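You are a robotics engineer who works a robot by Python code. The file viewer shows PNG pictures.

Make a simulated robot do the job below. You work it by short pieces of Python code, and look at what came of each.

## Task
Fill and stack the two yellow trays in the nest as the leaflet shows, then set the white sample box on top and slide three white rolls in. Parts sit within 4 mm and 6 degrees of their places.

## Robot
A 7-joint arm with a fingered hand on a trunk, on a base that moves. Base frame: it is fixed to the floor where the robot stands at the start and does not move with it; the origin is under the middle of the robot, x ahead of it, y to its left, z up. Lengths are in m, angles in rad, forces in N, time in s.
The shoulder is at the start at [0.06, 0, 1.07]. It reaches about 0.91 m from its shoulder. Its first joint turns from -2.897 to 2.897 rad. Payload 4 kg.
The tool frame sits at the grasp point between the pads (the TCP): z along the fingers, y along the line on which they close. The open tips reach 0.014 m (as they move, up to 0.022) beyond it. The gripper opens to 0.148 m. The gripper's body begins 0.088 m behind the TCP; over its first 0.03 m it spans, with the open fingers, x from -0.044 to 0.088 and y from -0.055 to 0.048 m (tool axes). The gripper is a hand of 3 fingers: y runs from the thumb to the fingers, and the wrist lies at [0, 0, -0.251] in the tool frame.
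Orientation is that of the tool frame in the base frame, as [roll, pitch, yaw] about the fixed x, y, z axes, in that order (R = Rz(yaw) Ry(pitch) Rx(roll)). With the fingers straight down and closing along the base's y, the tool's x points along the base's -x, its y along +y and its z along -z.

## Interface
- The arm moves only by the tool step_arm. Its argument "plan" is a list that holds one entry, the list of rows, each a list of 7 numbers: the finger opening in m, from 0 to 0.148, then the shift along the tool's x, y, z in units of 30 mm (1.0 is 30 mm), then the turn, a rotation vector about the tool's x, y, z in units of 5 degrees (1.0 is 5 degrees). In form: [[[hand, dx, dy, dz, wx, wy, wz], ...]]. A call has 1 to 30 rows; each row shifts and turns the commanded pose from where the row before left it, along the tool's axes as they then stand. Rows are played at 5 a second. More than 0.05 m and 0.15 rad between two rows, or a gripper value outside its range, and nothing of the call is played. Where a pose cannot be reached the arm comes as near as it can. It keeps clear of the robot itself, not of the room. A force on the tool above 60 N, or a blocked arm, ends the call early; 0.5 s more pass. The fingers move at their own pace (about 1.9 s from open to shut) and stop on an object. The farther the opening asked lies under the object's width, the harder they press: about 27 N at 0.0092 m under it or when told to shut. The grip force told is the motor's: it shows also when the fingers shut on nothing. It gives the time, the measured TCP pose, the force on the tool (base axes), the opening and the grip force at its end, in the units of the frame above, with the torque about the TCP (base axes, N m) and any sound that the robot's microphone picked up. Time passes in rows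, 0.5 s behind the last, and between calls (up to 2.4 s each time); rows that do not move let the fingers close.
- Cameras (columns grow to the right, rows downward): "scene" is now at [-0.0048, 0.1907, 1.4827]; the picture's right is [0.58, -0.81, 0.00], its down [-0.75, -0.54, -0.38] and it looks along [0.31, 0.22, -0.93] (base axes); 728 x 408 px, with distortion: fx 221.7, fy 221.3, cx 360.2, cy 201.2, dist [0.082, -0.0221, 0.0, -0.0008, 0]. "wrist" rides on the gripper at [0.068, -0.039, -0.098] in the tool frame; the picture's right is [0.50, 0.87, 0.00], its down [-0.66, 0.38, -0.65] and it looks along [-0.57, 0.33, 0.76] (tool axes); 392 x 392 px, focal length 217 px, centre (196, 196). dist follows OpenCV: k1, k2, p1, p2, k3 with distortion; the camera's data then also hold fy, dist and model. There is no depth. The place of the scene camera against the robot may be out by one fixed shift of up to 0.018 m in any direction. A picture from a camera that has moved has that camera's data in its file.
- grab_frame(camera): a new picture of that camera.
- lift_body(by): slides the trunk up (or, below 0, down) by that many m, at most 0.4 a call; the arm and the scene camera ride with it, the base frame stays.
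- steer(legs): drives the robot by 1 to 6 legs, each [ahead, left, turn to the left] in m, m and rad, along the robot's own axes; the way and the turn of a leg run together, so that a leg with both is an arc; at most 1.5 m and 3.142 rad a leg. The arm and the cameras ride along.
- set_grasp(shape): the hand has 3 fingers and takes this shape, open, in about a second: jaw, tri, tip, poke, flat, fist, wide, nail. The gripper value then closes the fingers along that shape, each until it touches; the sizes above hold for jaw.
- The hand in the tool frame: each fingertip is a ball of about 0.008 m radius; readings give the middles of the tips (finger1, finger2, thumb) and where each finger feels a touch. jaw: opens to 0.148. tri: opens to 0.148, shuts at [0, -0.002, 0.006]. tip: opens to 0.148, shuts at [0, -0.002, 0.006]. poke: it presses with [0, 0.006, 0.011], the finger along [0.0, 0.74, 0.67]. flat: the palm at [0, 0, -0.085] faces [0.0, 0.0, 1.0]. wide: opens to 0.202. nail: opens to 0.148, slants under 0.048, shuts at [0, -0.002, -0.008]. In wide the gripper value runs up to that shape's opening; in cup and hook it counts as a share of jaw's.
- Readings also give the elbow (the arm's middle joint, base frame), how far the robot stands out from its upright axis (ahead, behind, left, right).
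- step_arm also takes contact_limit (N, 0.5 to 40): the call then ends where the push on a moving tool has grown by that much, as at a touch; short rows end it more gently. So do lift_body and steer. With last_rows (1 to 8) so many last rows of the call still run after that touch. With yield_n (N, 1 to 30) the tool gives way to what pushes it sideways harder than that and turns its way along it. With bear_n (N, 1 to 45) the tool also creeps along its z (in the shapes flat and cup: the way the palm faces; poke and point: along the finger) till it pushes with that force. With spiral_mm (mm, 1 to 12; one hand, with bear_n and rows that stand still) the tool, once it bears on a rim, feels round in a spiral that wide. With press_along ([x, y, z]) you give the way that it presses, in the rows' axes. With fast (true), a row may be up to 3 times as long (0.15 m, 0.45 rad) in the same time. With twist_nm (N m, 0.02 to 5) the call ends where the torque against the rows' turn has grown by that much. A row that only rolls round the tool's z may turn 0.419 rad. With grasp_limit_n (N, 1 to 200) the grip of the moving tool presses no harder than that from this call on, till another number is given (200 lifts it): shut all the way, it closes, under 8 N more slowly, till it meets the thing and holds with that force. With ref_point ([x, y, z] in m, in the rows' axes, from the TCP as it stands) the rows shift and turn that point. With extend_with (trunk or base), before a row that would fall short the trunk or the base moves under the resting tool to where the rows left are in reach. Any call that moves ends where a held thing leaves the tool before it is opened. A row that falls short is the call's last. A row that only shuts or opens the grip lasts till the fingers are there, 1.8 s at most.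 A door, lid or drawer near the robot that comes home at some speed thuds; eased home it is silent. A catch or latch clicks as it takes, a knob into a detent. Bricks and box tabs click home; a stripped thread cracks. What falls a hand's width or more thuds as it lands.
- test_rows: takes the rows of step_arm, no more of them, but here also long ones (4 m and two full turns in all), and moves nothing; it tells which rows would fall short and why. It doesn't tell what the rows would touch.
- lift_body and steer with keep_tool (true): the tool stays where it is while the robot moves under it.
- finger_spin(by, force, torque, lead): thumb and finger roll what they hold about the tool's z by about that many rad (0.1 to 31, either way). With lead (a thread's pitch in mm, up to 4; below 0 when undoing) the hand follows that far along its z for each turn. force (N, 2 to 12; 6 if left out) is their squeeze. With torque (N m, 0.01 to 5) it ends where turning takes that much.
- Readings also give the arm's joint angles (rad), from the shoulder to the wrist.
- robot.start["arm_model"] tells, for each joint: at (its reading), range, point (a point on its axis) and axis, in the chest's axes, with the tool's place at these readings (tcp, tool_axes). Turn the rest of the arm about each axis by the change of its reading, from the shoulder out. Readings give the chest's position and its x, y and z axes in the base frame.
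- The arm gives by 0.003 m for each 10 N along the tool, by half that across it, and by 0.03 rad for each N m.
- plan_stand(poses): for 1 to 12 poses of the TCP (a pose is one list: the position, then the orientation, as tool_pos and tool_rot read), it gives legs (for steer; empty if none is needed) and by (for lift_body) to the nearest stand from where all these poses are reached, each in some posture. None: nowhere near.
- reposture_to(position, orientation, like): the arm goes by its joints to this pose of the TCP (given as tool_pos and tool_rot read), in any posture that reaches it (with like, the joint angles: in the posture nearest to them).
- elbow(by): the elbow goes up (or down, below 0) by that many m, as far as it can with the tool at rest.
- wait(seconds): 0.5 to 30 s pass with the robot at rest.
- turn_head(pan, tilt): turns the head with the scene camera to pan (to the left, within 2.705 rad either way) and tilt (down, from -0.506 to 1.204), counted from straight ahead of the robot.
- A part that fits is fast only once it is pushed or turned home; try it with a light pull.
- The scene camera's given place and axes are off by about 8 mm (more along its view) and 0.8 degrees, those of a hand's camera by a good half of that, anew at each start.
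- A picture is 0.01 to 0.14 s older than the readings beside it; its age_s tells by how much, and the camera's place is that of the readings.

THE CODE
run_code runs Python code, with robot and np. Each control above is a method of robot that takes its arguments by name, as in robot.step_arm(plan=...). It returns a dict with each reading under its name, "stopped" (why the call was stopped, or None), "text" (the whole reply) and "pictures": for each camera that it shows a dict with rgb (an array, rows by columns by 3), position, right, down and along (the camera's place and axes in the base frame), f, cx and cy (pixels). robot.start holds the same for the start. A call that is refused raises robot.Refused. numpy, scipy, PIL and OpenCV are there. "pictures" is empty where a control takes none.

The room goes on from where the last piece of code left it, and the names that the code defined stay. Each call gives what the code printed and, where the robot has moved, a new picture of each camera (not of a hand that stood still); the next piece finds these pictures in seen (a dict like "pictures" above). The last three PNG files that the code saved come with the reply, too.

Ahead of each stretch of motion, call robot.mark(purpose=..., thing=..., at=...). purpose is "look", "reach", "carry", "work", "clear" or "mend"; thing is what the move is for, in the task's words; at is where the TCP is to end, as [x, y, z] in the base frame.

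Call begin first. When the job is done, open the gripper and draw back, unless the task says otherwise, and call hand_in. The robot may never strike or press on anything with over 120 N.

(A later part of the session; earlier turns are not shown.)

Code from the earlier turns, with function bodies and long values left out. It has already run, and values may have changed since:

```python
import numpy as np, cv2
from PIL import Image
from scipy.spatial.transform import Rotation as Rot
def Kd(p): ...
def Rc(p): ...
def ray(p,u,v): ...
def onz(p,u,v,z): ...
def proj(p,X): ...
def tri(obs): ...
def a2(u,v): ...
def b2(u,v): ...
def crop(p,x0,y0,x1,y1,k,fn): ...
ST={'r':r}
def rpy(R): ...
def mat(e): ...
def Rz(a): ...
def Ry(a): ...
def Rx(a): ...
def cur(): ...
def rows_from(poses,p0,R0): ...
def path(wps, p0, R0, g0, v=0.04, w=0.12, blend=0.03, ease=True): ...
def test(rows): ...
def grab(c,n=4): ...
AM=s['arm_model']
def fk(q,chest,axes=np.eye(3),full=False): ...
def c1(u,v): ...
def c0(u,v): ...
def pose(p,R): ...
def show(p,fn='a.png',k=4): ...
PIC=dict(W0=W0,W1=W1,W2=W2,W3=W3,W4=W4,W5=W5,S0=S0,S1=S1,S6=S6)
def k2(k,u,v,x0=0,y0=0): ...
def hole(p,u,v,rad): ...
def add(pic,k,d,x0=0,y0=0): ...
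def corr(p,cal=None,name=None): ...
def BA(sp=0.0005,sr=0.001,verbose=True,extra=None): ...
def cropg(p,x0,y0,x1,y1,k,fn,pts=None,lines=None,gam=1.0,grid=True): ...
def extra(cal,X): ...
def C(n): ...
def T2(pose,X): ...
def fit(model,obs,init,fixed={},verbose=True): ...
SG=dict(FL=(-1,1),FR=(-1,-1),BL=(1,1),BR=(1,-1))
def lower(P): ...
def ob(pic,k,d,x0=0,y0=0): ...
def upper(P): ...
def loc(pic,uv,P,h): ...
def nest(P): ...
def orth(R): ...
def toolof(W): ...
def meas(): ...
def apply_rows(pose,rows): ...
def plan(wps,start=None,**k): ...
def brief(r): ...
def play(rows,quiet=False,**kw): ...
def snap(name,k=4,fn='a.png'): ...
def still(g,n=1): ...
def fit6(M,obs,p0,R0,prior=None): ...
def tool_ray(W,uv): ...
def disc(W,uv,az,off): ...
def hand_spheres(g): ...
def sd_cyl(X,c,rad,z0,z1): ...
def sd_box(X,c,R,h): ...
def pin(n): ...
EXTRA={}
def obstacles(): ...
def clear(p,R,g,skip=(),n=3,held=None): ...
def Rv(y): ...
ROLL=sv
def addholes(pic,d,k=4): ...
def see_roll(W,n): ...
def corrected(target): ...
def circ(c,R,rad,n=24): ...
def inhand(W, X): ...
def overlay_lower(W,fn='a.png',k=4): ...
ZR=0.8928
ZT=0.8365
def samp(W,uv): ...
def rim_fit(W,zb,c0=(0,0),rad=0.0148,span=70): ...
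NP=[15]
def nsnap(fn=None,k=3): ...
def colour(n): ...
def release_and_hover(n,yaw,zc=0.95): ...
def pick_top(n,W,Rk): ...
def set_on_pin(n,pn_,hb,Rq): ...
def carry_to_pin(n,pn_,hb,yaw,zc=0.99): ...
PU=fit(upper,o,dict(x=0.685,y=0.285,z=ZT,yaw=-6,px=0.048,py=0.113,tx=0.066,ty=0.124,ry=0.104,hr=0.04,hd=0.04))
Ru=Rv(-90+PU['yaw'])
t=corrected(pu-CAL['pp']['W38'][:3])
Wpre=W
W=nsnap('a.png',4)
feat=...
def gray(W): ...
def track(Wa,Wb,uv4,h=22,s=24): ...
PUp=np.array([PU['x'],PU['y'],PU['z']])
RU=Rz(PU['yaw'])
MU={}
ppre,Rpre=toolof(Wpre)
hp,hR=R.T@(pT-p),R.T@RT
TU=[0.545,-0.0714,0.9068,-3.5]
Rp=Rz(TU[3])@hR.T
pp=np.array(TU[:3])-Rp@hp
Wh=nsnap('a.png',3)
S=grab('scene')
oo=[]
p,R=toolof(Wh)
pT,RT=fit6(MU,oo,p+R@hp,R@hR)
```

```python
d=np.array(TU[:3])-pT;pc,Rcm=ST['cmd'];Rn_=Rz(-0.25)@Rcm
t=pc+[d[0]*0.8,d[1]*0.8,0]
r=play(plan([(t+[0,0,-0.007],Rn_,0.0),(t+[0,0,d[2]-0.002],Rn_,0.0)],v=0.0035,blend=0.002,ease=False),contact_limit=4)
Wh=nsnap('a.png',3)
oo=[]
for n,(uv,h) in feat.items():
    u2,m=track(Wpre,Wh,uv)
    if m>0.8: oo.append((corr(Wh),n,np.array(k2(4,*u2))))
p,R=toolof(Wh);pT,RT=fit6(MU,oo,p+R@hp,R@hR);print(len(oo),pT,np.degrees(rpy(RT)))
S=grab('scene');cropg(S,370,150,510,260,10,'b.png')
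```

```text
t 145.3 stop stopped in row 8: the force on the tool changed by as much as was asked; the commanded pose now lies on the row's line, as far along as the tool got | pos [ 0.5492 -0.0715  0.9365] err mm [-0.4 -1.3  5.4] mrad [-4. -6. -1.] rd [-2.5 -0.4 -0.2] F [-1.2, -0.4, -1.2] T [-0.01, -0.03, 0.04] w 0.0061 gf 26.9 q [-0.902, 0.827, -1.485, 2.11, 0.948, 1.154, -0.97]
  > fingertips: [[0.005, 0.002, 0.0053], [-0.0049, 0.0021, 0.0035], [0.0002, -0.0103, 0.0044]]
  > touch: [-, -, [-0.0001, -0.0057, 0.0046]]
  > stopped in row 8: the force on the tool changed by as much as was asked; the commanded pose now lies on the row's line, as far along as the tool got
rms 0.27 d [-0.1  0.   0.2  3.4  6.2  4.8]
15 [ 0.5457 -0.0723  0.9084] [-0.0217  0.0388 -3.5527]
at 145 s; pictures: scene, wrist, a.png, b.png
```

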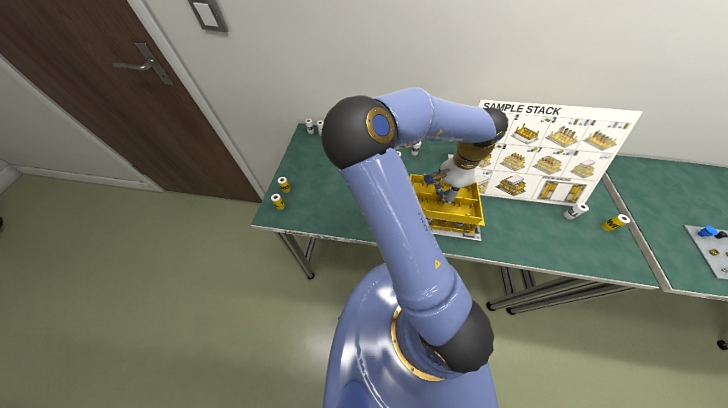

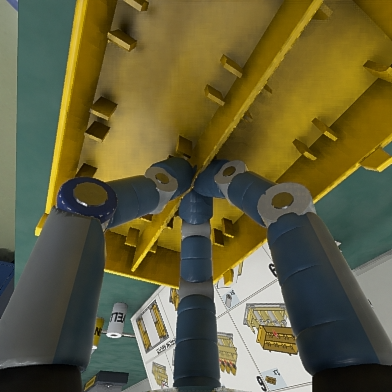

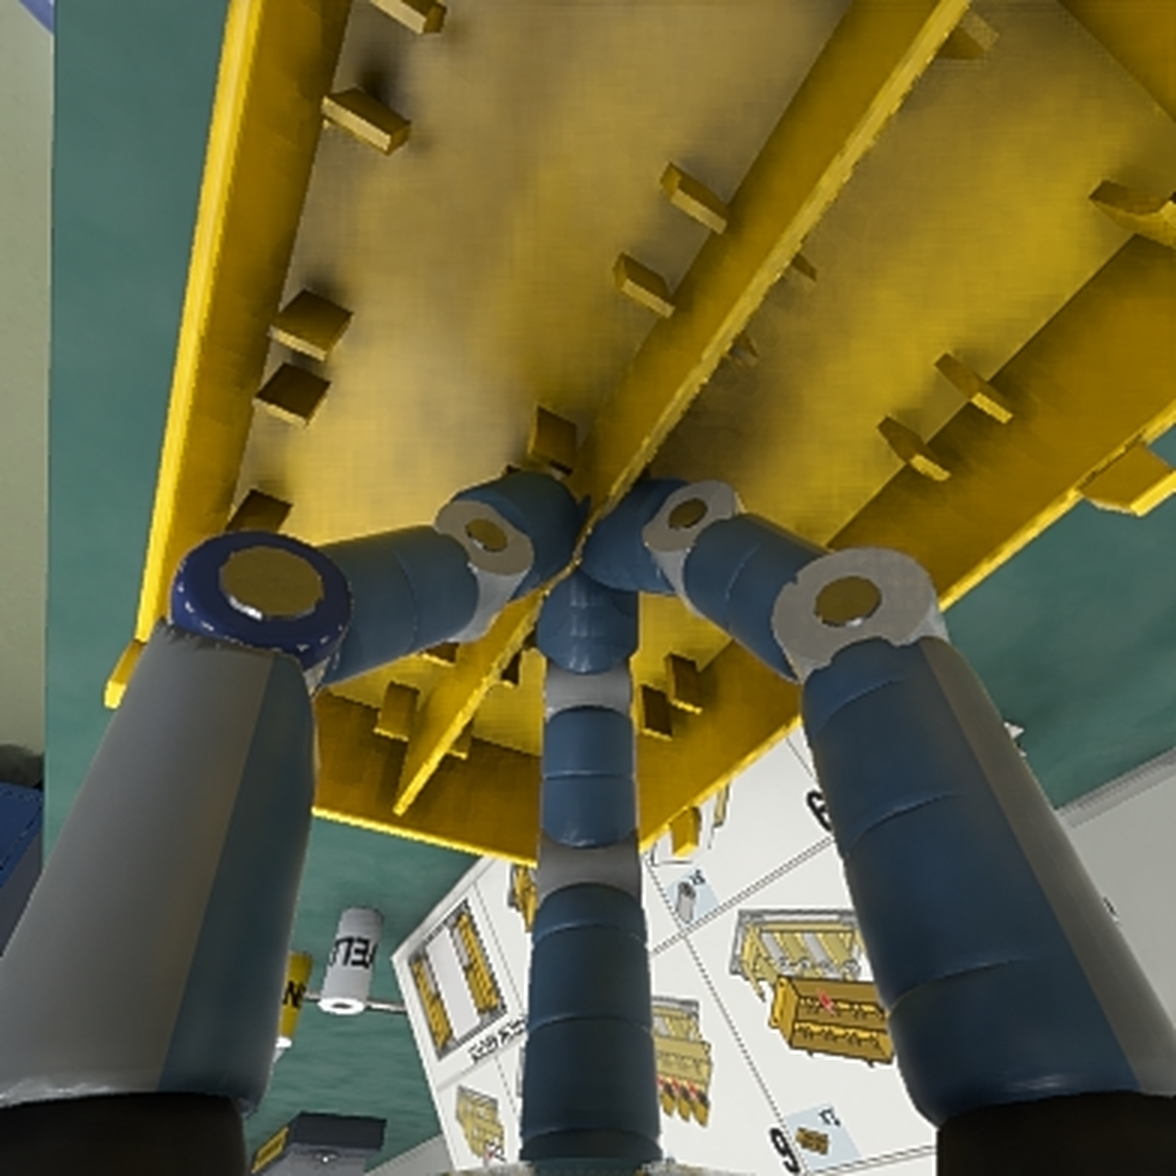

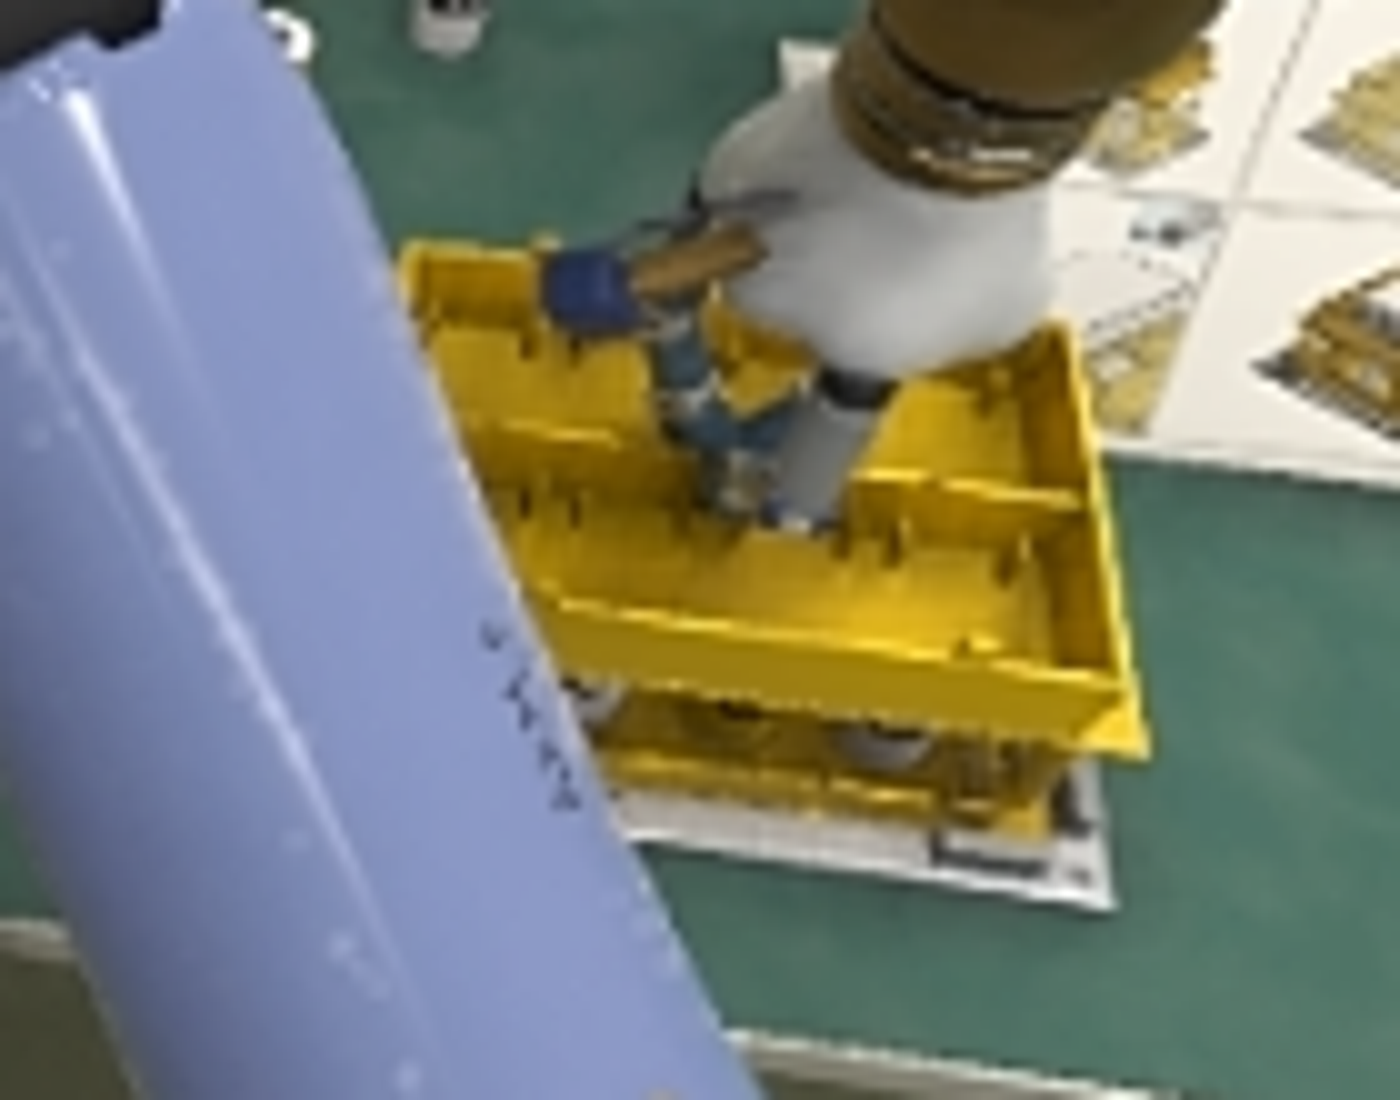

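```python
TU=[0.5453,-0.0718,0.9075,-3.53]
CH=np.array([0.1207,-0.0009,1.0701])
RNG=np.array(AM['range'])
def fkJ(q):
    R=np.eye(3);t=np.zeros(3);ax=[];pts=[]
    for i in range(7):
        a=np.array(AM['axis'][i]);a=a/np.linalg.norm(a);c=np.array(AM['point'][i])
        ax.append(R@a);pts.append(R@c+t+CH)
        Ri=Rot.from_rotvec(a*(q[i]-AM['at'][i])).as_matrix();t=R@(c-Ri@c)+t;R=R@Ri
    p=R@np.array(AM['tcp'])+t+CH;Rt=R@np.array(AM['tool_axes']).T
    J=np.array([np.concatenate([np.cross(a,p-c),a]) for a,c in zip(ax,pts)]).T
    return p,Rt,J,pts
def ik(q,p,R,it=12):
    q=np.array(q,float);mid=RNG.mean(1);half=(RNG[:,1]-RNG[:,0])/2
    for k in range(it):
        pc,Rc_,J,pts=fkJ(q);e=np.concatenate([p-pc,Rot.from_matrix(R@Rc_.T).as_rotvec()*0.25]);J=J*np.array([1,1,1,.25,.25,.25])[:,None]
        Jp=J.T@np.linalg.inv(J@J.T+1e-4*np.eye(6));x=(q-mid)/half
        q=q+Jp@e+(np.eye(7)-Jp@J)@(-0.02*x**5)
        q=np.clip(q,RNG[:,0],RNG[:,1])
    pc,Rc_,J,pts=fkJ(q)
    return q,np.linalg.norm(p-pc)+0.25*Rot.from_matrix(R@Rc_.T).magnitude(),pts
def sim(q,poses,verbose=True):
    worst=0;big=0;Q=[]
    for p,R,g in poses:
        q2,e,pts=ik(q,p,R,6);worst=max(worst,e);big=max(big,np.abs(q2-q).max());q=q2;Q.append(q)
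    Q=np.array(Q)
    if verbose: print('  n',len(poses),'err',round(worst,4),'step',round(big,2),'q',q.round(2),'elbow',pts[3].round(2),'margin',round(float(np.minimum(Q-RNG[:,0],RNG[:,1]-Q).min()),2))
    return q
PHI=15
def Rside(az,phi=None):
    phi=PHI if phi is None else phi
    return Rz(az)@Ry(-(90-phi))@Rv(90)
def Rlay(thumb_far,psi=0,phi=None):
    phi=PHI if phi is None else phi
    return Rz(TU[3])@Rx(psi)@(Ry(phi)@Rv(90) if thumb_far else Ry(-phi)@Rv(-90))
print(Rside(0));print(Rlay(False))
def slot(n): return T2(TU,((0.0323 if n[0]=='B' else -0.0323),(0.072,0.024,-0.024,-0.072)[int(n[1])],0.017))[0]
q0=np.array(ST['r']['joint angles']);p0,R0=ST['cmd']
def via(Ra,Rb,sign):
    # orientation halfway, turning about the tool's z in the given sense
    z0,z1=Ra[:,2],Rb[:,2];ax=np.cross(z0,z1);an=np.arctan2(np.linalg.norm(ax),z0@z1);ax=ax/max(np.linalg.norm(ax),1e-9)
    Rs=Rot.from_rotvec(ax*an).as_matrix()@Ra;tw=Rot.from_matrix(Rs.T@Rb).as_rotvec()[2]
    if sign*tw<0 and abs(tw)>0.5: tw+=sign*2*np.pi
    return (lambda s:Rot.from_rotvec(ax*an*s).as_matrix()@Ra@Rot.from_rotvec([0,0,tw*s]).as_matrix()),np.degrees(tw),np.degrees(an)
for n,az in [('y3',-55),('y1',-20),('y2',-25),('g1',-50),('y6',50),('y6',80),('y5',50),('y10',-45),('g4',-45),('y10',-80),('w2',20)]:
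    Rs=Rside(az);pg=np.array([*ROLL[n],ZT+0.051]);pa=pg-Rs[:,2]*0.06
    for sg in (1,-1):
        f,tw,an=via(R0,Rs,sg);s0=p0+[0,0,0.08]
        print(n,az,'twist',round(tw))
        q=sim(q0,path([(s0,R0,0)]+[(s0+(pa+[0,0,0.06]-s0)*k/4,f(k/4),0) for k in (1,2,3,4)]+[(pa,Rs,0),(pg,Rs,0)],p0,R0,0))
```

```text
[[-0.     -0.2588  0.9659]
 [-1.      0.      0.    ]
 [-0.     -0.9659 -0.2588]]
[[ 0.0616  0.9641  0.2583]
 [ 0.9981 -0.0595 -0.0159]
 [-0.      0.2588 -0.9659]]
y3 -55 twist 230
  n 42 err 0.3091 step 0.17 q [-1.24  2.06 -2.06  1.65  1.35  1.04  3.  ] elbow [0.31 0.28 0.93] margin 0.0
y3 -55 twist -130
  n 29 err 0.0 step 0.09 q [-1.27  1.62 -1.29  1.54  0.11  0.66 -1.45] elbow [0.31 0.31 1.04] margin 0.44
y1 -20 twist 195
  n 37 err 0.0 step 0.13 q [-1.29  1.7  -1.36  1.69  2.55  0.11  2.3 ] elbow [0.31 0.31 1.02] margin 0.29
y1 -20 twist -165
  n 33 err 0.0 step 0.1 q [-1.26  1.59 -1.26  1.69  0.48 -0.1  -2.01] elbow [0.32 0.31 1.05] margin 0.39
y2 -25 twist 200
  n 38 err 0.0 step 0.15 q [-1.15  1.68 -1.35  1.62  2.49  0.07  2.33] elbow [0.35 0.29 1.02] margin 0.35
y2 -25 twist -160
  n 33 err 0.0 step 0.1 q [-1.14  1.61 -1.28  1.62  0.45 -0.06 -1.98] elbow [0.35 0.29 1.05] margin 0.44
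g1 -50 twist 225
  n 41 err 0.2748 step 0.18 q [-1.01  2.06 -2.01  1.54  1.43  0.81  3.  ] elbow [0.37 0.24 0.93] margin 0.0
g1 -50 twist -135
  n 29 err 0.0 step 0.09 q [-1.06  1.66 -1.34  1.49  0.19  0.41 -1.58] elbow [0.38 0.27 1.03] margin 0.4
y6 50 twist 126
  n 28 err 0.1989 step 0.16 q [-1.93  1.34 -1.05  2.31  2.86  1.16  1.09] elbow [0.09 0.32 1.13] margin 0.0
y6 50 twist -234
  n 43 err 0.3663 step 0.47 q [-2.09  2.06 -1.77  2.3   2.86  1.18 -3.  ] elbow [0.06 0.28 0.92] margin 0.0
y6 80 twist 96
  n 25 err 0.0 step 0.12 q [-1.11  0.96 -0.53  2.11  2.48  1.45  0.43] elbow [0.33 0.25 1.24] margin 0.2
y6 80 twist -264
  n 47 err 0.4747 step 1.0 q [-2.08  2.06 -1.57  2.34  2.86  1.49 -3.  ] elbow [0.07 0.28 0.91] margin 0.0
y5 50 twist 126
  n 28 err 0.1231 step 0.15 q [-1.38  1.   -0.64  2.12  2.86  1.16  0.55] elbow [0.26 0.29 1.23] margin 0.0
y5 50 twist -234
  n 43 err 0.5298 step 0.32 q [-2.86 -1.08 -2.57  2.32 -0.28 -1.54 -3.  ] elbow [ 0.49 -0.07  1.2 ] margin 0.0
y10 -45 twist 220
  n 41 err 0.0 step 0.11 q [ 0.68  1.11 -0.62  1.71  2.79  1.06  0.68] elbow [ 0.41 -0.22  1.19] margin 0.08
y10 -45 twist -140
  n 30 err 0.0002 step 0.71 q [ 1.11  0.98 -0.05  1.71 -0.45 -0.9  -2.9 ] elbow [ 0.31 -0.27  1.23] margin 0.0
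g4 -45 twist 220
  n 41 err 0.0592 step 0.11 q [ 0.45  1.02 -0.62  2.    2.86  1.14  0.57] elbow [ 0.44 -0.15  1.22] margin 0.0
g4 -45 twist -140
  n 30 err 0.0 step 0.32 q [ 0.39  1.07 -0.7   1.99 -0.15 -1.15 -2.5 ] elbow [ 0.46 -0.14  1.21] margin 0.16
y10 -80 twist 255
  n 45 err 0.0 step 0.14 q [ 0.02  1.79 -1.45  1.64  2.83  0.33  2.06] elbow [ 0.51 -0.04  0.99] margin 0.0
y10 -80 twist -105
  n 26 err 0.0 step 0.13 q [ 0.09  1.52 -1.18  1.64  0.32 -0.33 -2.02] elbow [ 0.51 -0.06  1.07] margin 0.46
w2 20 twist 156
  n 32 err 0.0521 step 0.19 q [-1.12  1.8  -1.56  1.15  2.86  0.41  1.92] elbow [0.36 0.28 0.99] margin 0.0
w2 20 twist -204
  n 38 err 0.5588 step 0.49 q [-0.82  2.06 -2.57  1.44  2.86  0.74 -3.  ] elbow [0.41 0.21 0.94] margin 0.0
at 145 s; pictures: none, as the robot has not moved
```

```python
def rect(W,o,ex,ey,x0,x1,y0,y1,k):
    xs=np.arange(x0,x1,1/k);ys=np.arange(y1,y0,-1/k);X,Y=np.meshgrid(xs,ys)
    P=o+X.reshape(-1,1)*ex+Y.reshape(-1,1)*ey;q=corr(W);Yc=(P-q['position'])@Rc(q)
    uv=(Yc[:,:2]/Yc[:,2:]*q['f']+[q['cx'],q['cy']]).astype(np.float32).reshape(*X.shape,2)
    return cv2.remap(W['rgb'],uv[...,0],uv[...,1],cv2.INTER_CUBIC)
# grid crossings of the leaflet seen in W1 (picture turned by 180 deg) and W3
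f1=lambda u,v:(391-k2(4,u,v)[0],391-k2(4,u,v)[1])
A=tri([(C('W1'),*f1(314,1232)),(C('W3'),*k2(4,908,968))]);B=tri([(C('W1'),*f1(367,866)),(C('W3'),*k2(4,1058,1240))]);print(A,B)
ex=Rz(-3.9)@np.array([0,-1,0]);o=np.array([0.6419,-0.1403,0.839]);v=B[0]-o;ey=v-ex*(v@ex);ey/=np.linalg.norm(ey);print(ey,np.degrees(np.arcsin(ey[2])))
LF=(o,ex,ey)
names=[n for n in PIC if n[0]=='W']
def vis(n,x,y):
    q=corr(PIC[n]);P=o+x*ex+y*ey;uv=proj(q,P)[0];d=(P-q['position'])@q['along']
    if d<0 or uv.min()<10 or uv.max()>382: return None
    a=proj(q,[P+0.01*ex,P+0.01*ey])-uv;return round(float(np.sqrt(abs(np.linalg.det(a)))),1),n,uv.round().tolist()
for x,y in [(0.055,0.05),(0.19,0.05),(0.33,0.045)]: print(sorted([v for v in (vis(n,x,y) for n in names) if v],reverse=True)[:7])
Image.fromarray(rect(PIC['W1'],o,ex,ey,0,0.41,0,0.2,3800)).save('a.png')
```

```text
(array([ 0.6815, -0.2513,  0.9219]), [array([-0.,  0.]), array([-0., -0.])]) (array([ 0.7241, -0.2549,  0.9987]), [array([-0. ,  0.3]), array([-0.2, -0.3])])
[ 0.4889 -0.0333  0.8717] 60.65407460662313
[(11.3, 'W1', [376.0, 32.0]), (10.4, 'W24', [318.0, 160.0]), (9.6, 'W36', [328.0, 217.0]), (8.8, 'W9', [241.0, 317.0]), (8.3, 'W21', [313.0, 203.0]), (8.2, 'W8', [237.0, 296.0]), (8.2, 'W33', [314.0, 237.0])]
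[(17.8, 'W35', [323.0, 169.0]), (14.2, 'W34', [303.0, 142.0]), (12.1, 'W1', [231.0, 23.0]), (6.0, 'W36', [266.0, 279.0]), (5.9, 'W24', [312.0, 251.0]), (5.7, 'W9', [180.0, 350.0]), (5.4, 'W8', [180.0, 333.0])]
[(11.8, 'W29', [327.0, 226.0]), (10.7, 'W20', [313.0, 266.0]), (9.9, 'W28', [310.0, 196.0]), (9.4, 'W19', [301.0, 240.0]), (7.8, 'W35', [225.0, 278.0]), (7.0, 'W34', [223.0, 250.0]), (5.1, 'W0', [15.0, 214.0])]
at 145 s; pictures: a.png
```

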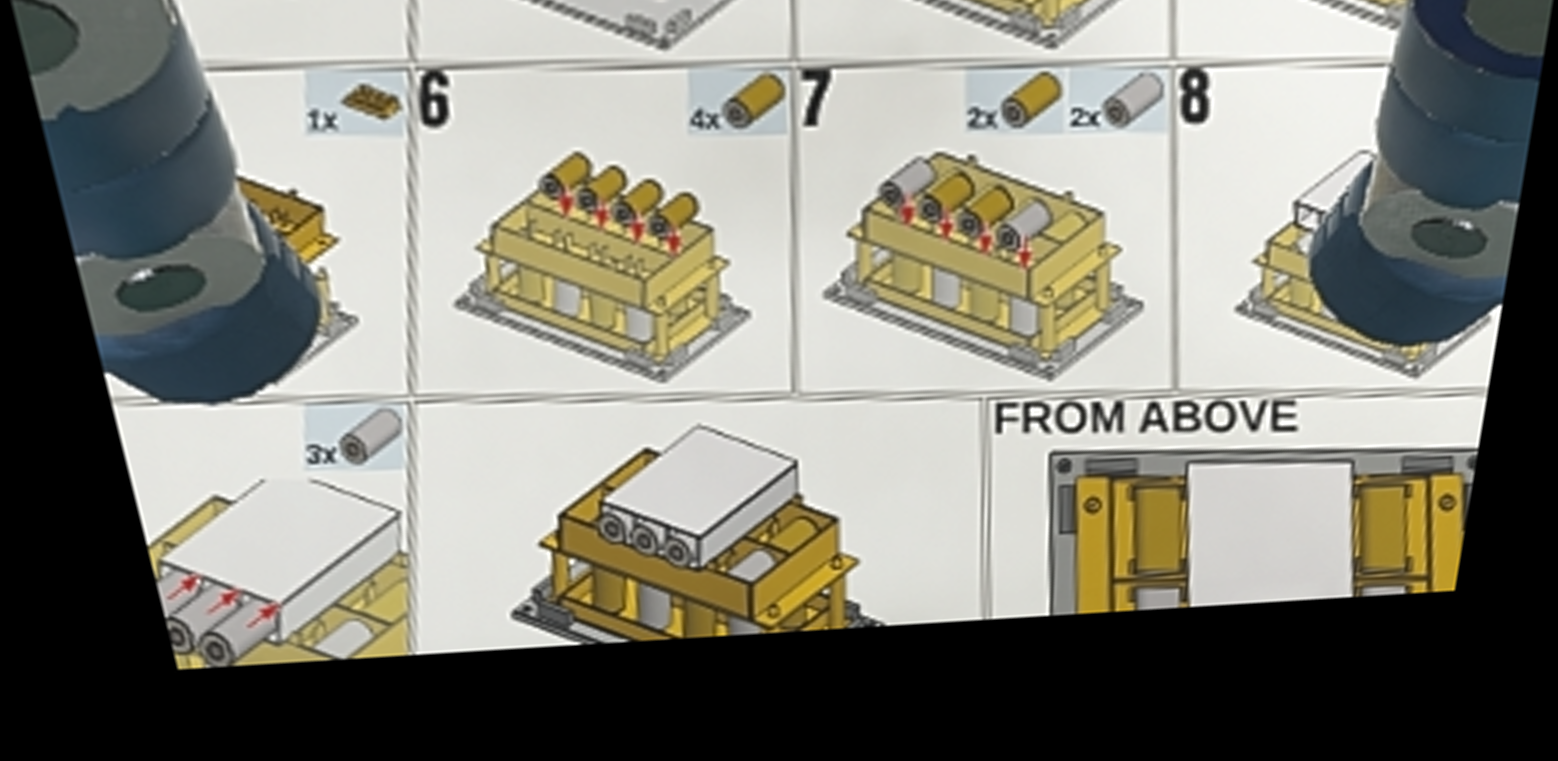

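```python
a=np.hstack([rect(PIC[n],o,ex,ey,0.13,0.25,0.005,0.095,6500) for n in ('W35','W34')]);b=np.hstack([rect(PIC[n],o,ex,ey,0.13,0.25,0.005,0.095,6500) for n in ('W1','W36')])
Image.fromarray(np.vstack([a,b])).save('a.png')
a=np.hstack([rect(PIC[n],o,ex,ey,0.26,0.41,0.0,0.095,5200) for n in ('W12','W35')]);b=np.hstack([rect(PIC[n],o,ex,ey,0.26,0.41,0.0,0.095,5200) for n in ('W34','W28')])
Image.fromarray(np.vstack([a,b])).save('b.png')
a=np.hstack([rect(PIC[n],o,ex,ey,0.0,0.12,0.005,0.095,6500) for n in ('W24','W9')])
Image.fromarray(a).save('c.png')
```

```text
at 145 s; pictures: a.png, b.png, c.png
```

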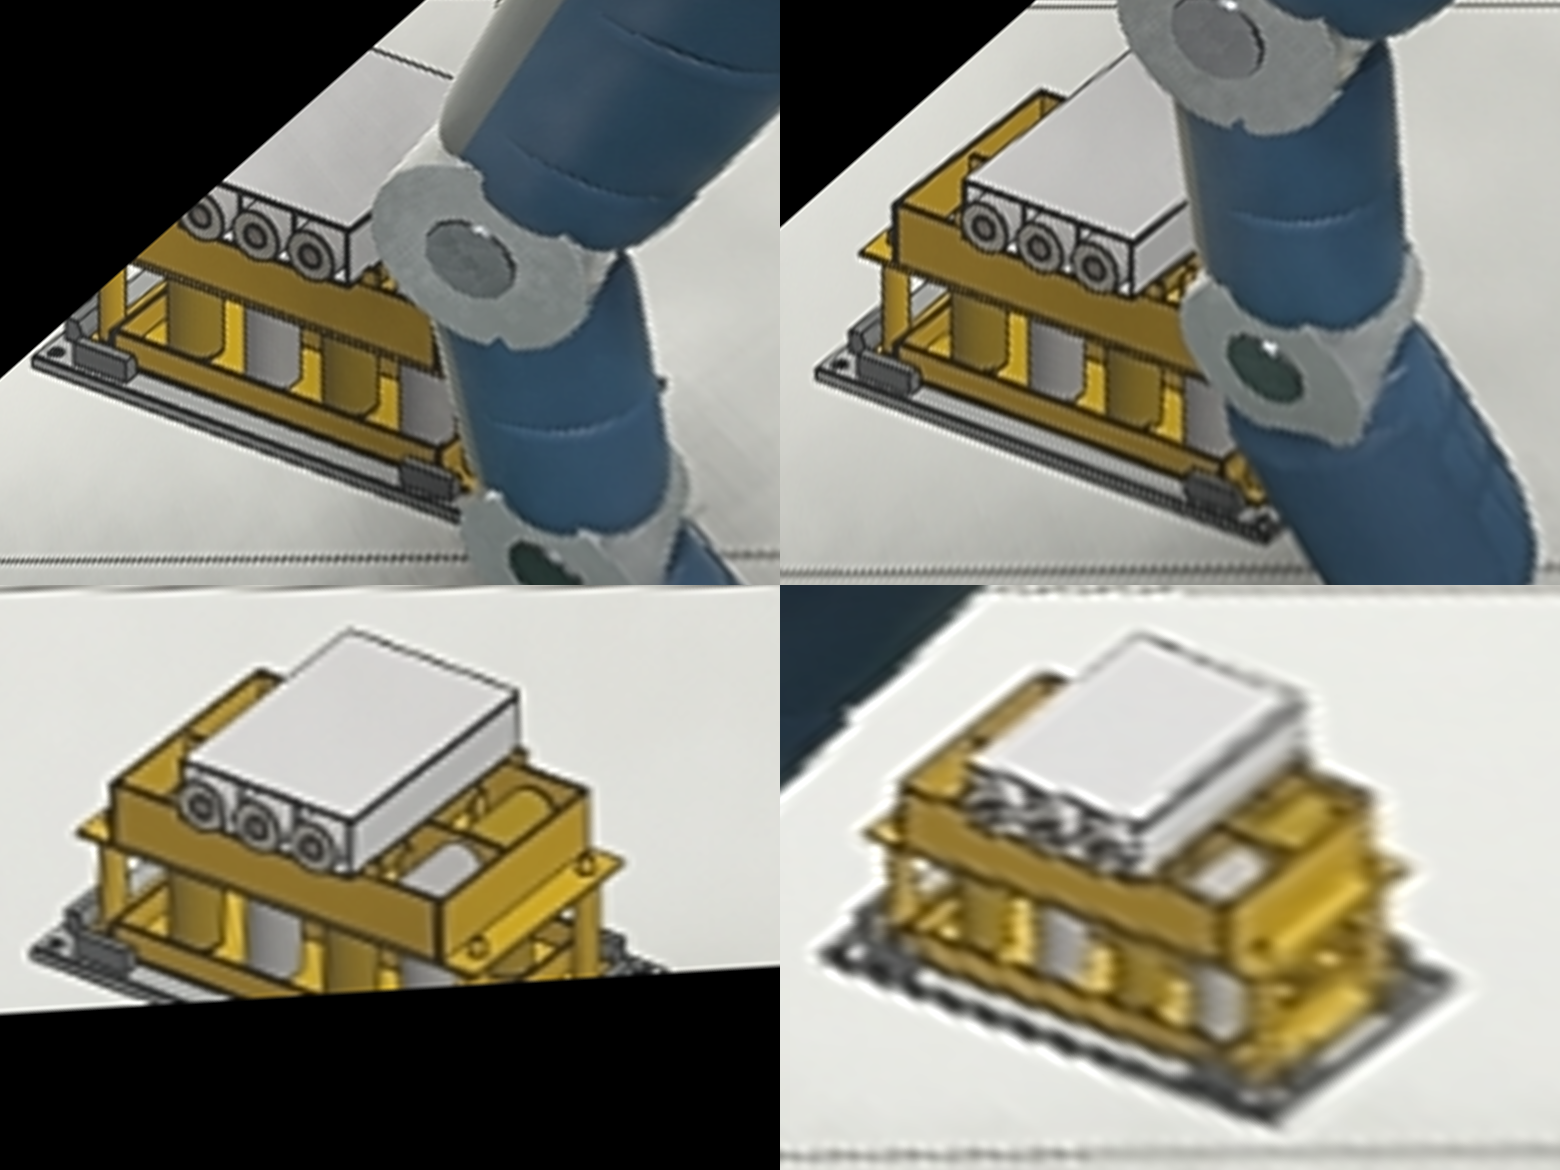

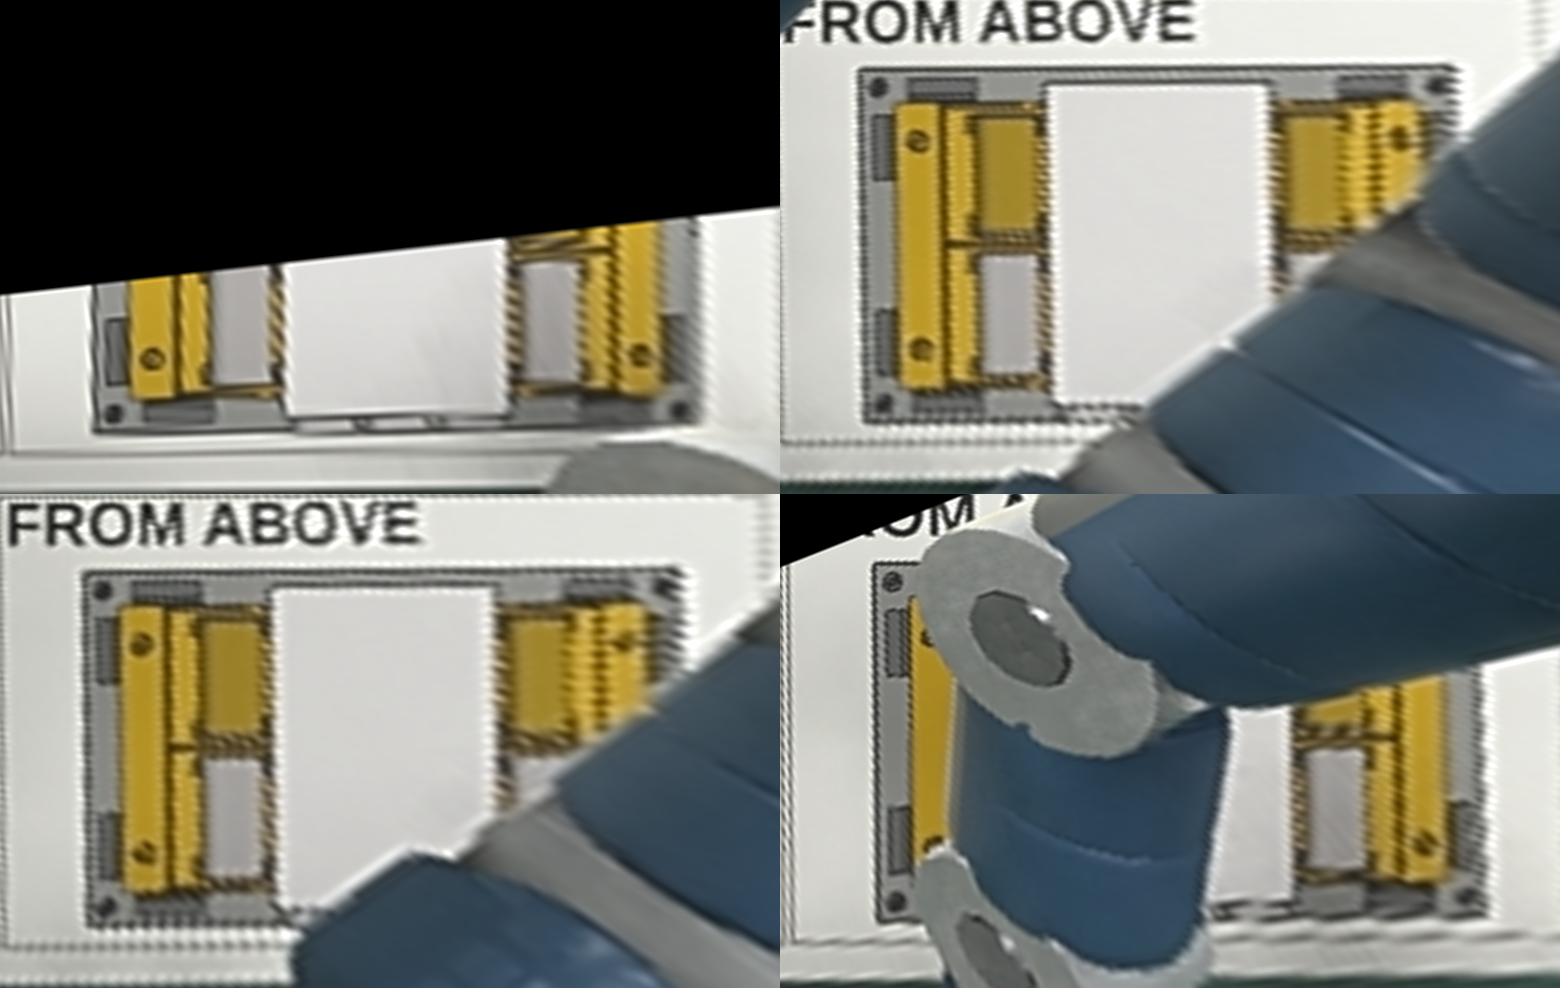

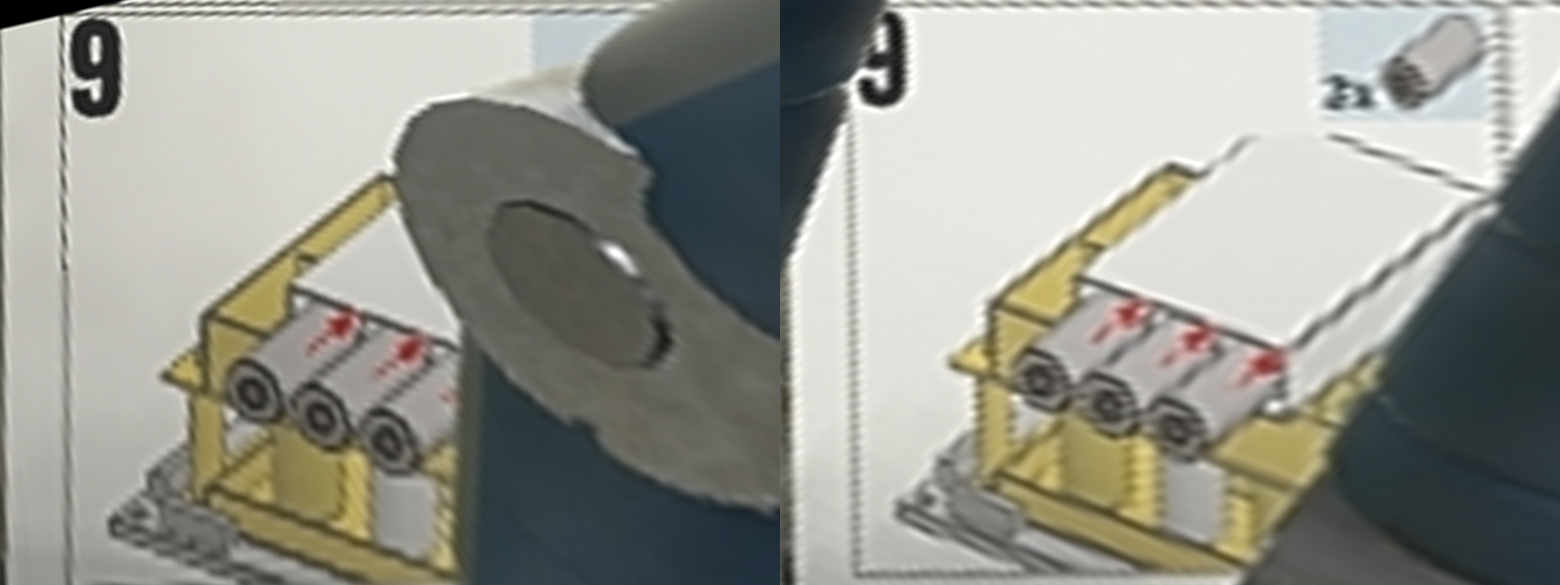

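```python
def hand_spheres(g,rt=None):
    rho0=g/2+0.008;S=[]
    for az,tab in ((30,0),(150,0),(-90,1)):
        rho=rho0 if (tab==0 or rt is None) else rt
        if tab==0: rr=[0.004,0.026,0.082];D=[(0.0224,-0.0142),(0.041,-0.0155),(0.0775,-0.022)];Pp=[(0.038,-0.044),(0.0527,-0.047),(0.0653,-0.053)]
        else: rr=[0.0105,0.0295,0.082];D=[(0.0216,-0.0187),(0.0367,-0.019),(0.0773,-0.0207)];Pp=[(0.044,-0.045),(0.055,-0.048),(0.0635,-0.052)]
        I=lambda A:np.array([np.interp(rho,rr,np.array(A)[:,k]) for k in (0,1)])
        ch=[(np.array([rho,0.0055]),0.008),(I(D),0.009),(I(Pp),0.0115),(np.array([0.04,-0.09]),0.013)]
        e=np.array([np.cos(np.radians(az)),np.sin(np.radians(az))])
        for (a,ra),(b,rb) in zip(ch[:-1],ch[1:]):
            for t in np.linspace(0,1,9)[:-1]:
                c=a+(b-a)*t;S.append([c[0]*e[0],c[0]*e[1],c[1],ra+(rb-ra)*t])
    S+=[[0,0,-0.125,0.048],[0,0,-0.16,0.045],[0,0,-0.2,0.045],[0,0,-0.251,0.055],[0.07,-0.039,-0.108,0.02],[0.045,-0.026,-0.12,0.018]]
    for az in (30,150,-90): S.append([0.036*np.cos(np.radians(az)),0.036*np.sin(np.radians(az)),-0.105,0.02])
    return np.array(S)
RTU=Rz(TU[3]);PTU=np.array(TU[:3])
def ubox(c,h): return lambda X:sd_box(X,PTU+RTU@np.array(c),RTU,np.array(h))
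def union(fs): return lambda X:np.min([f(X) for f in fs],0)
EXTRA['ufloor']=ubox((0,0,0.001),(0.066,0.123,0.001))
EXTRA['uwalls']=union([ubox((sx*0.0647,0,0.019),(0.0011,0.1023,0.0192)) for sx in (1,-1)])
EXTRA['uends']=union([ubox((0,sy*0.1012,0.019),(0.066,0.0011,0.0192)) for sy in (1,-1)])
EXTRA['udiv']=ubox((0,0,0.016),(0.001,0.1,0.0165))
EXTRA['ulugs']=union([ubox((sx*0.0652,sy*0.061,0.041),(0.0015,0.005,0.0045)) for sx in (1,-1) for sy in (1,-1)])
EXTRA['utabs']=union([ubox((x,y+d,0.008),(0.0055,0.001,0.0065)) for x in (-0.0575,-0.007,0.007,0.0575) for y in (-0.072,-0.024,0.024,0.072) for d in (-0.0168,0.0168)])
EXTRA['lowtray']=ubox((0,0,-0.033),(0.066,0.123,0.033))
def lying(n):
    c=slot(n)
    def f(X):
        Y=(X-c)@RTU;a=np.hypot(Y[:,1],Y[:,2])-0.015;b=np.abs(Y[:,0])-0.0285
        return np.hypot(np.maximum(a,0),np.maximum(b,0))+np.minimum(np.maximum(a,b),0)
    return f
EXTRA['box']=lambda X:sd_box(X,np.array([0.854,0.269,ZT+0.0185]),Rz(0),np.array([0.075,0.054,0.0185]))
PINCH=np.array([0,0.0118,0.0055])
def roll_in_tool(off=0.012,phi=None):
    phi=np.radians(PHI if phi is None else phi);a=np.array([0,-np.cos(phi),-np.sin(phi)])   # toward the roll's top end
    return PINCH-a*off,a
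def lay_pose(n,psi,h,off=0.012,far=False):
    R=Rlay(far,psi);c,a=roll_in_tool(off);return slot(n)+[0,0,h]-R@c,R
def lowest(n,psi,filled,off=0.012,g=0.040,marg=1.0):
    for k in filled: EXTRA['L'+k]=lying(k)
    for h in np.arange(0,0.04,0.001):
        p,R=lay_pose(n,psi,h,off);c=min(clear(p,R,g,n=1)[0],clear(p,R,0.030,n=1)[0])
        if c[0]>=marg: break
    for k in filled: EXTRA.pop('L'+k)
    return round(h*1000),c[1]
for n,filled in [('B0',[]),('B1',['B0']),('B2',['B0','B1','B3']),('F0',['B0','B1','B2','B3']),('F1',['F0']),('F2',['F0','F1','F3'])]:
    print(n,[(psi,)+lowest(n,psi,filled) for psi in (-20,0,10,20,30,40,50)])
print(Rlay(False,30)[:,2])
```

```text
B0 [(-20, 37, 'uends'), (0, 29, 'uends'), (10, 25, 'uends'), (20, 20, 'uends'), (30, 14, 'uends'), (40, 16, 'utabs'), (50, 18, 'utabs')]
B1 [(-20, 19, 'LB0'), (0, 7, 'LB0'), (10, 6, 'utabs'), (20, 10, 'utabs'), (30, 13, 'utabs'), (40, 16, 'utabs'), (50, 18, 'utabs')]
B2 [(-20, 19, 'LB1'), (0, 7, 'LB1'), (10, 13, 'LB3'), (20, 19, 'LB3'), (30, 25, 'LB3'), (40, 31, 'LB3'), (50, 38, 'LB3')]
F0 [(-20, 37, 'uends'), (0, 29, 'uends'), (10, 25, 'uends'), (20, 20, 'uends'), (30, 14, 'uends'), (40, 16, 'utabs'), (50, 18, 'utabs')]
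F1 [(-20, 19, 'LF0'), (0, 7, 'LF0'), (10, 6, 'utabs'), (20, 10, 'utabs'), (30, 13, 'utabs'), (40, 16, 'utabs'), (50, 19, 'ulugs')]
F2 [(-20, 19, 'LF1'), (0, 7, 'LF1'), (10, 13, 'LF3'), (20, 19, 'LF3'), (30, 25, 'LF3'), (40, 31, 'LF3'), (50, 38, 'LF3')]
[ 0.2881  0.4661 -0.8365]
at 145 s; pictures: none, as the robot has not moved
```

```python
def side_pose(n,az,X=None,off=0.012):
    R=Rside(az);c,a=roll_in_tool(off);X=ROLL[n] if X is None else X
    return np.array([X[0],X[1],ZT+0.0283])-R@c,R
def held_spheres(off=0.012):
    c,a=roll_in_tool(off);return np.array([[*(c+a*s),0.0165] for s in np.linspace(-0.02,0.02,5)])
def check(poses,q=None,skip=(),held=None,every=1):
    q=np.array(ST['r']['joint angles']) if q is None else q
    worst=[];wa=(9,'');O=obstacles();err=0;Q=[]
    for i,(p,R,g) in enumerate(poses):
        c=clear(p,R,g,skip=skip,n=1,held=held)[0];worst.append((c[0],c[1],i))
        q,e,pts=ik(q,p,R,6);err=max(err,e);Q.append(q)
        A=np.array([pts[3]+(pts[5]-pts[3])*s for s in np.linspace(0,1,8)]+[pts[1]+(pts[3]-pts[1])*s for s in np.linspace(0.3,1,5)])
        wa=min(wa,min((round(float(f(A).min()-0.06),3),k) for k,f in O.items()))
    Q=np.array(Q)
    print('hand mm',[(a,b) for a,b,i in worst[::max(1,len(worst)//12)]],'min',min(worst),'| arm',wa,'ik',round(err,4),'q',q.round(2),'margin',round(float(np.minimum(Q-RNG[:,0],RNG[:,1]-Q).min()),2))
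    return q
def turn_wps(Pts,Ra,Rb,sign,g0,g1,s0=0.0,s1=1.0,n=8):
    # waypoints along the polyline Pts, the turn spread between the shares s0 and s1 of its length
    f,tw,an=via(Ra,Rb,sign);Pts=np.array(Pts,float);L=np.concatenate([[0],np.cumsum(np.linalg.norm(np.diff(Pts,axis=0),axis=1))]);L/=L[-1]
    ss=sorted(set(np.round(list(L[1:])+list(np.linspace(s0,s1,n+1)[1:]),4)))
    return [(np.array([np.interp(s,L,Pts[:,k]) for k in range(3)]),f(np.clip((s-s0)/(s1-s0),0,1)),g0+(g1-g0)*s) for s in ss]
p0,R0=ST['cmd']
pg,Rs=side_pose('y3',-55);pa=pg-Rs[:,2]*0.045+[0,0,0.005]
s0=p0+[0,0,0.05]
wps=[(s0,R0,0.03)]+turn_wps([s0,(0.60,0.03,1.02),(0.69,0.14,0.98),pa+[-0.01,0.015,0.02]],R0,Rs,-1,0.03,0.056)+[(pa,Rs,0.056)]
poses=path(wps,p0,R0,0.026,v=0.04,w=0.135)
check(poses+path([(pg,Rs,0.056)],pa,Rs,0.056,v=0.01))
rows=rows_from(poses,p0,R0);print(len(rows),robot.test_rows(plan=[rows[:30]])['text'])
```

```text
hand mm [(8.2, 'udiv'), (38.8, 'udiv'), (45.0, 'ulugs'), (45.4, 'uends'), (55.1, 'uends'), (57.7, 'uends'), (63.0, 'uends'), (83.5, 'uends'), (100.7, 'ufloor'), (84.0, 'y3'), (54.2, 'y3'), (31.8, 'y3'), (22.8, 'y3'), (12.9, 'y3'), (8.4, 'y3')] min (8.2, 'udiv', 0) | arm (0.058, 'table') ik 0.0 q [-1.27  1.6  -1.27  1.54  0.07  0.66 -1.42] margin 0.46
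23 every row is in reach
fingertips at the last pose, as now bent (base frame): [[0.731, 0.093, 0.903], [0.739, 0.1, 0.903], [0.736, 0.094, 0.915]]
at 145 s; pictures: scene, wrist
```

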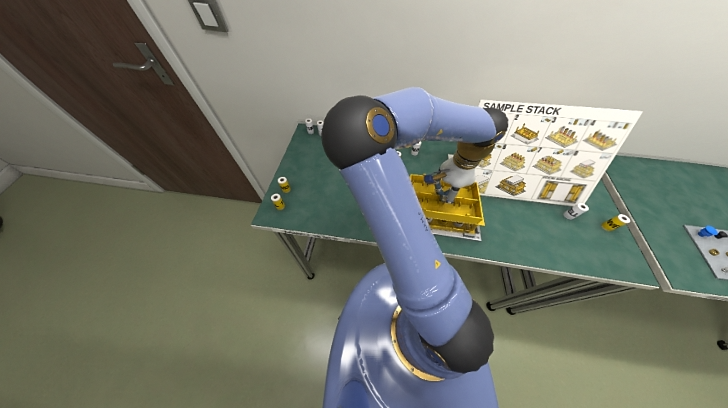

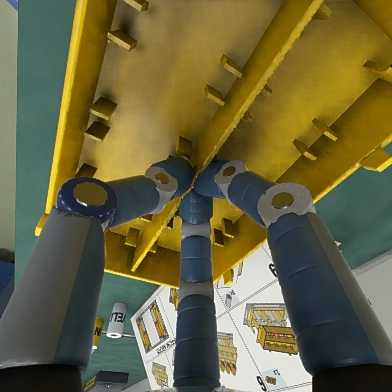

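```python
robot.mark(purpose="clear",thing="upper yellow tray",at=s0.tolist())
play(still(0.026,1),quiet=True)
robot.mark(purpose="reach",thing="yellow roll for the upper tray",at=pg.tolist())
r=play(rows[:17]);print(r['elbow'])
if r['elbow'][2]>0.98 and not r['stopped']:
    r=play(rows[17:]);print(r['elbow'])
W=nsnap('a.png',3);print(NP)
q=corr(W);cropg(W,0,0,392,392,3,'a.png',lines=[proj(q,circ([*ROLL[n],z],np.eye(3),0.0148)) for n in ('y3','y1','y2','g1') for z in (ZT,ZR)])
S=grab('scene');cropg(S,370,150,510,260,9,'b.png')
```

```text
t 150.6 stop None | pos [0.6851 0.1356 0.983 ] err mm [-0.9  0.5  1.2] mrad [ 1. -2. -3.] rd [-0.3 -1.5 -1.3] F [-0.4, 1.0, -0.6] T [0.0, -0.02, 0.0] w 0.0488 gf 0.0 q [-1.504, 1.34, -1.473, 1.693, 0.421, 0.855, -1.415]
  > fingertips: [[0.0281, 0.0153, 0.0059], [-0.0275, 0.0166, 0.0065], [0.0005, -0.0335, 0.0052]]
[0.2384, 0.3228, 1.1425]
t 152.2 stop None | pos [0.734  0.0996 0.9075] err mm [ 0.4 -0.6  1.2] mrad [4. 3. 2.] rd [-1.8 -1.3 -1.8] F [-0.3, 0.8, -0.4] T [0.01, 0.03, -0.02] w 0.0542 gf 0.0 q [-1.386, 1.642, -1.361, 1.569, 0.243, 0.742, -1.553]
  > fingertips: [[0.0311, 0.0173, 0.0062], [-0.0314, 0.0176, 0.0064], [0.0, -0.0349, 0.0057]]
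[0.2762, 0.3236, 1.0385]
[43]
at 152 s; pictures: scene, wrist, a.png, b.png
```

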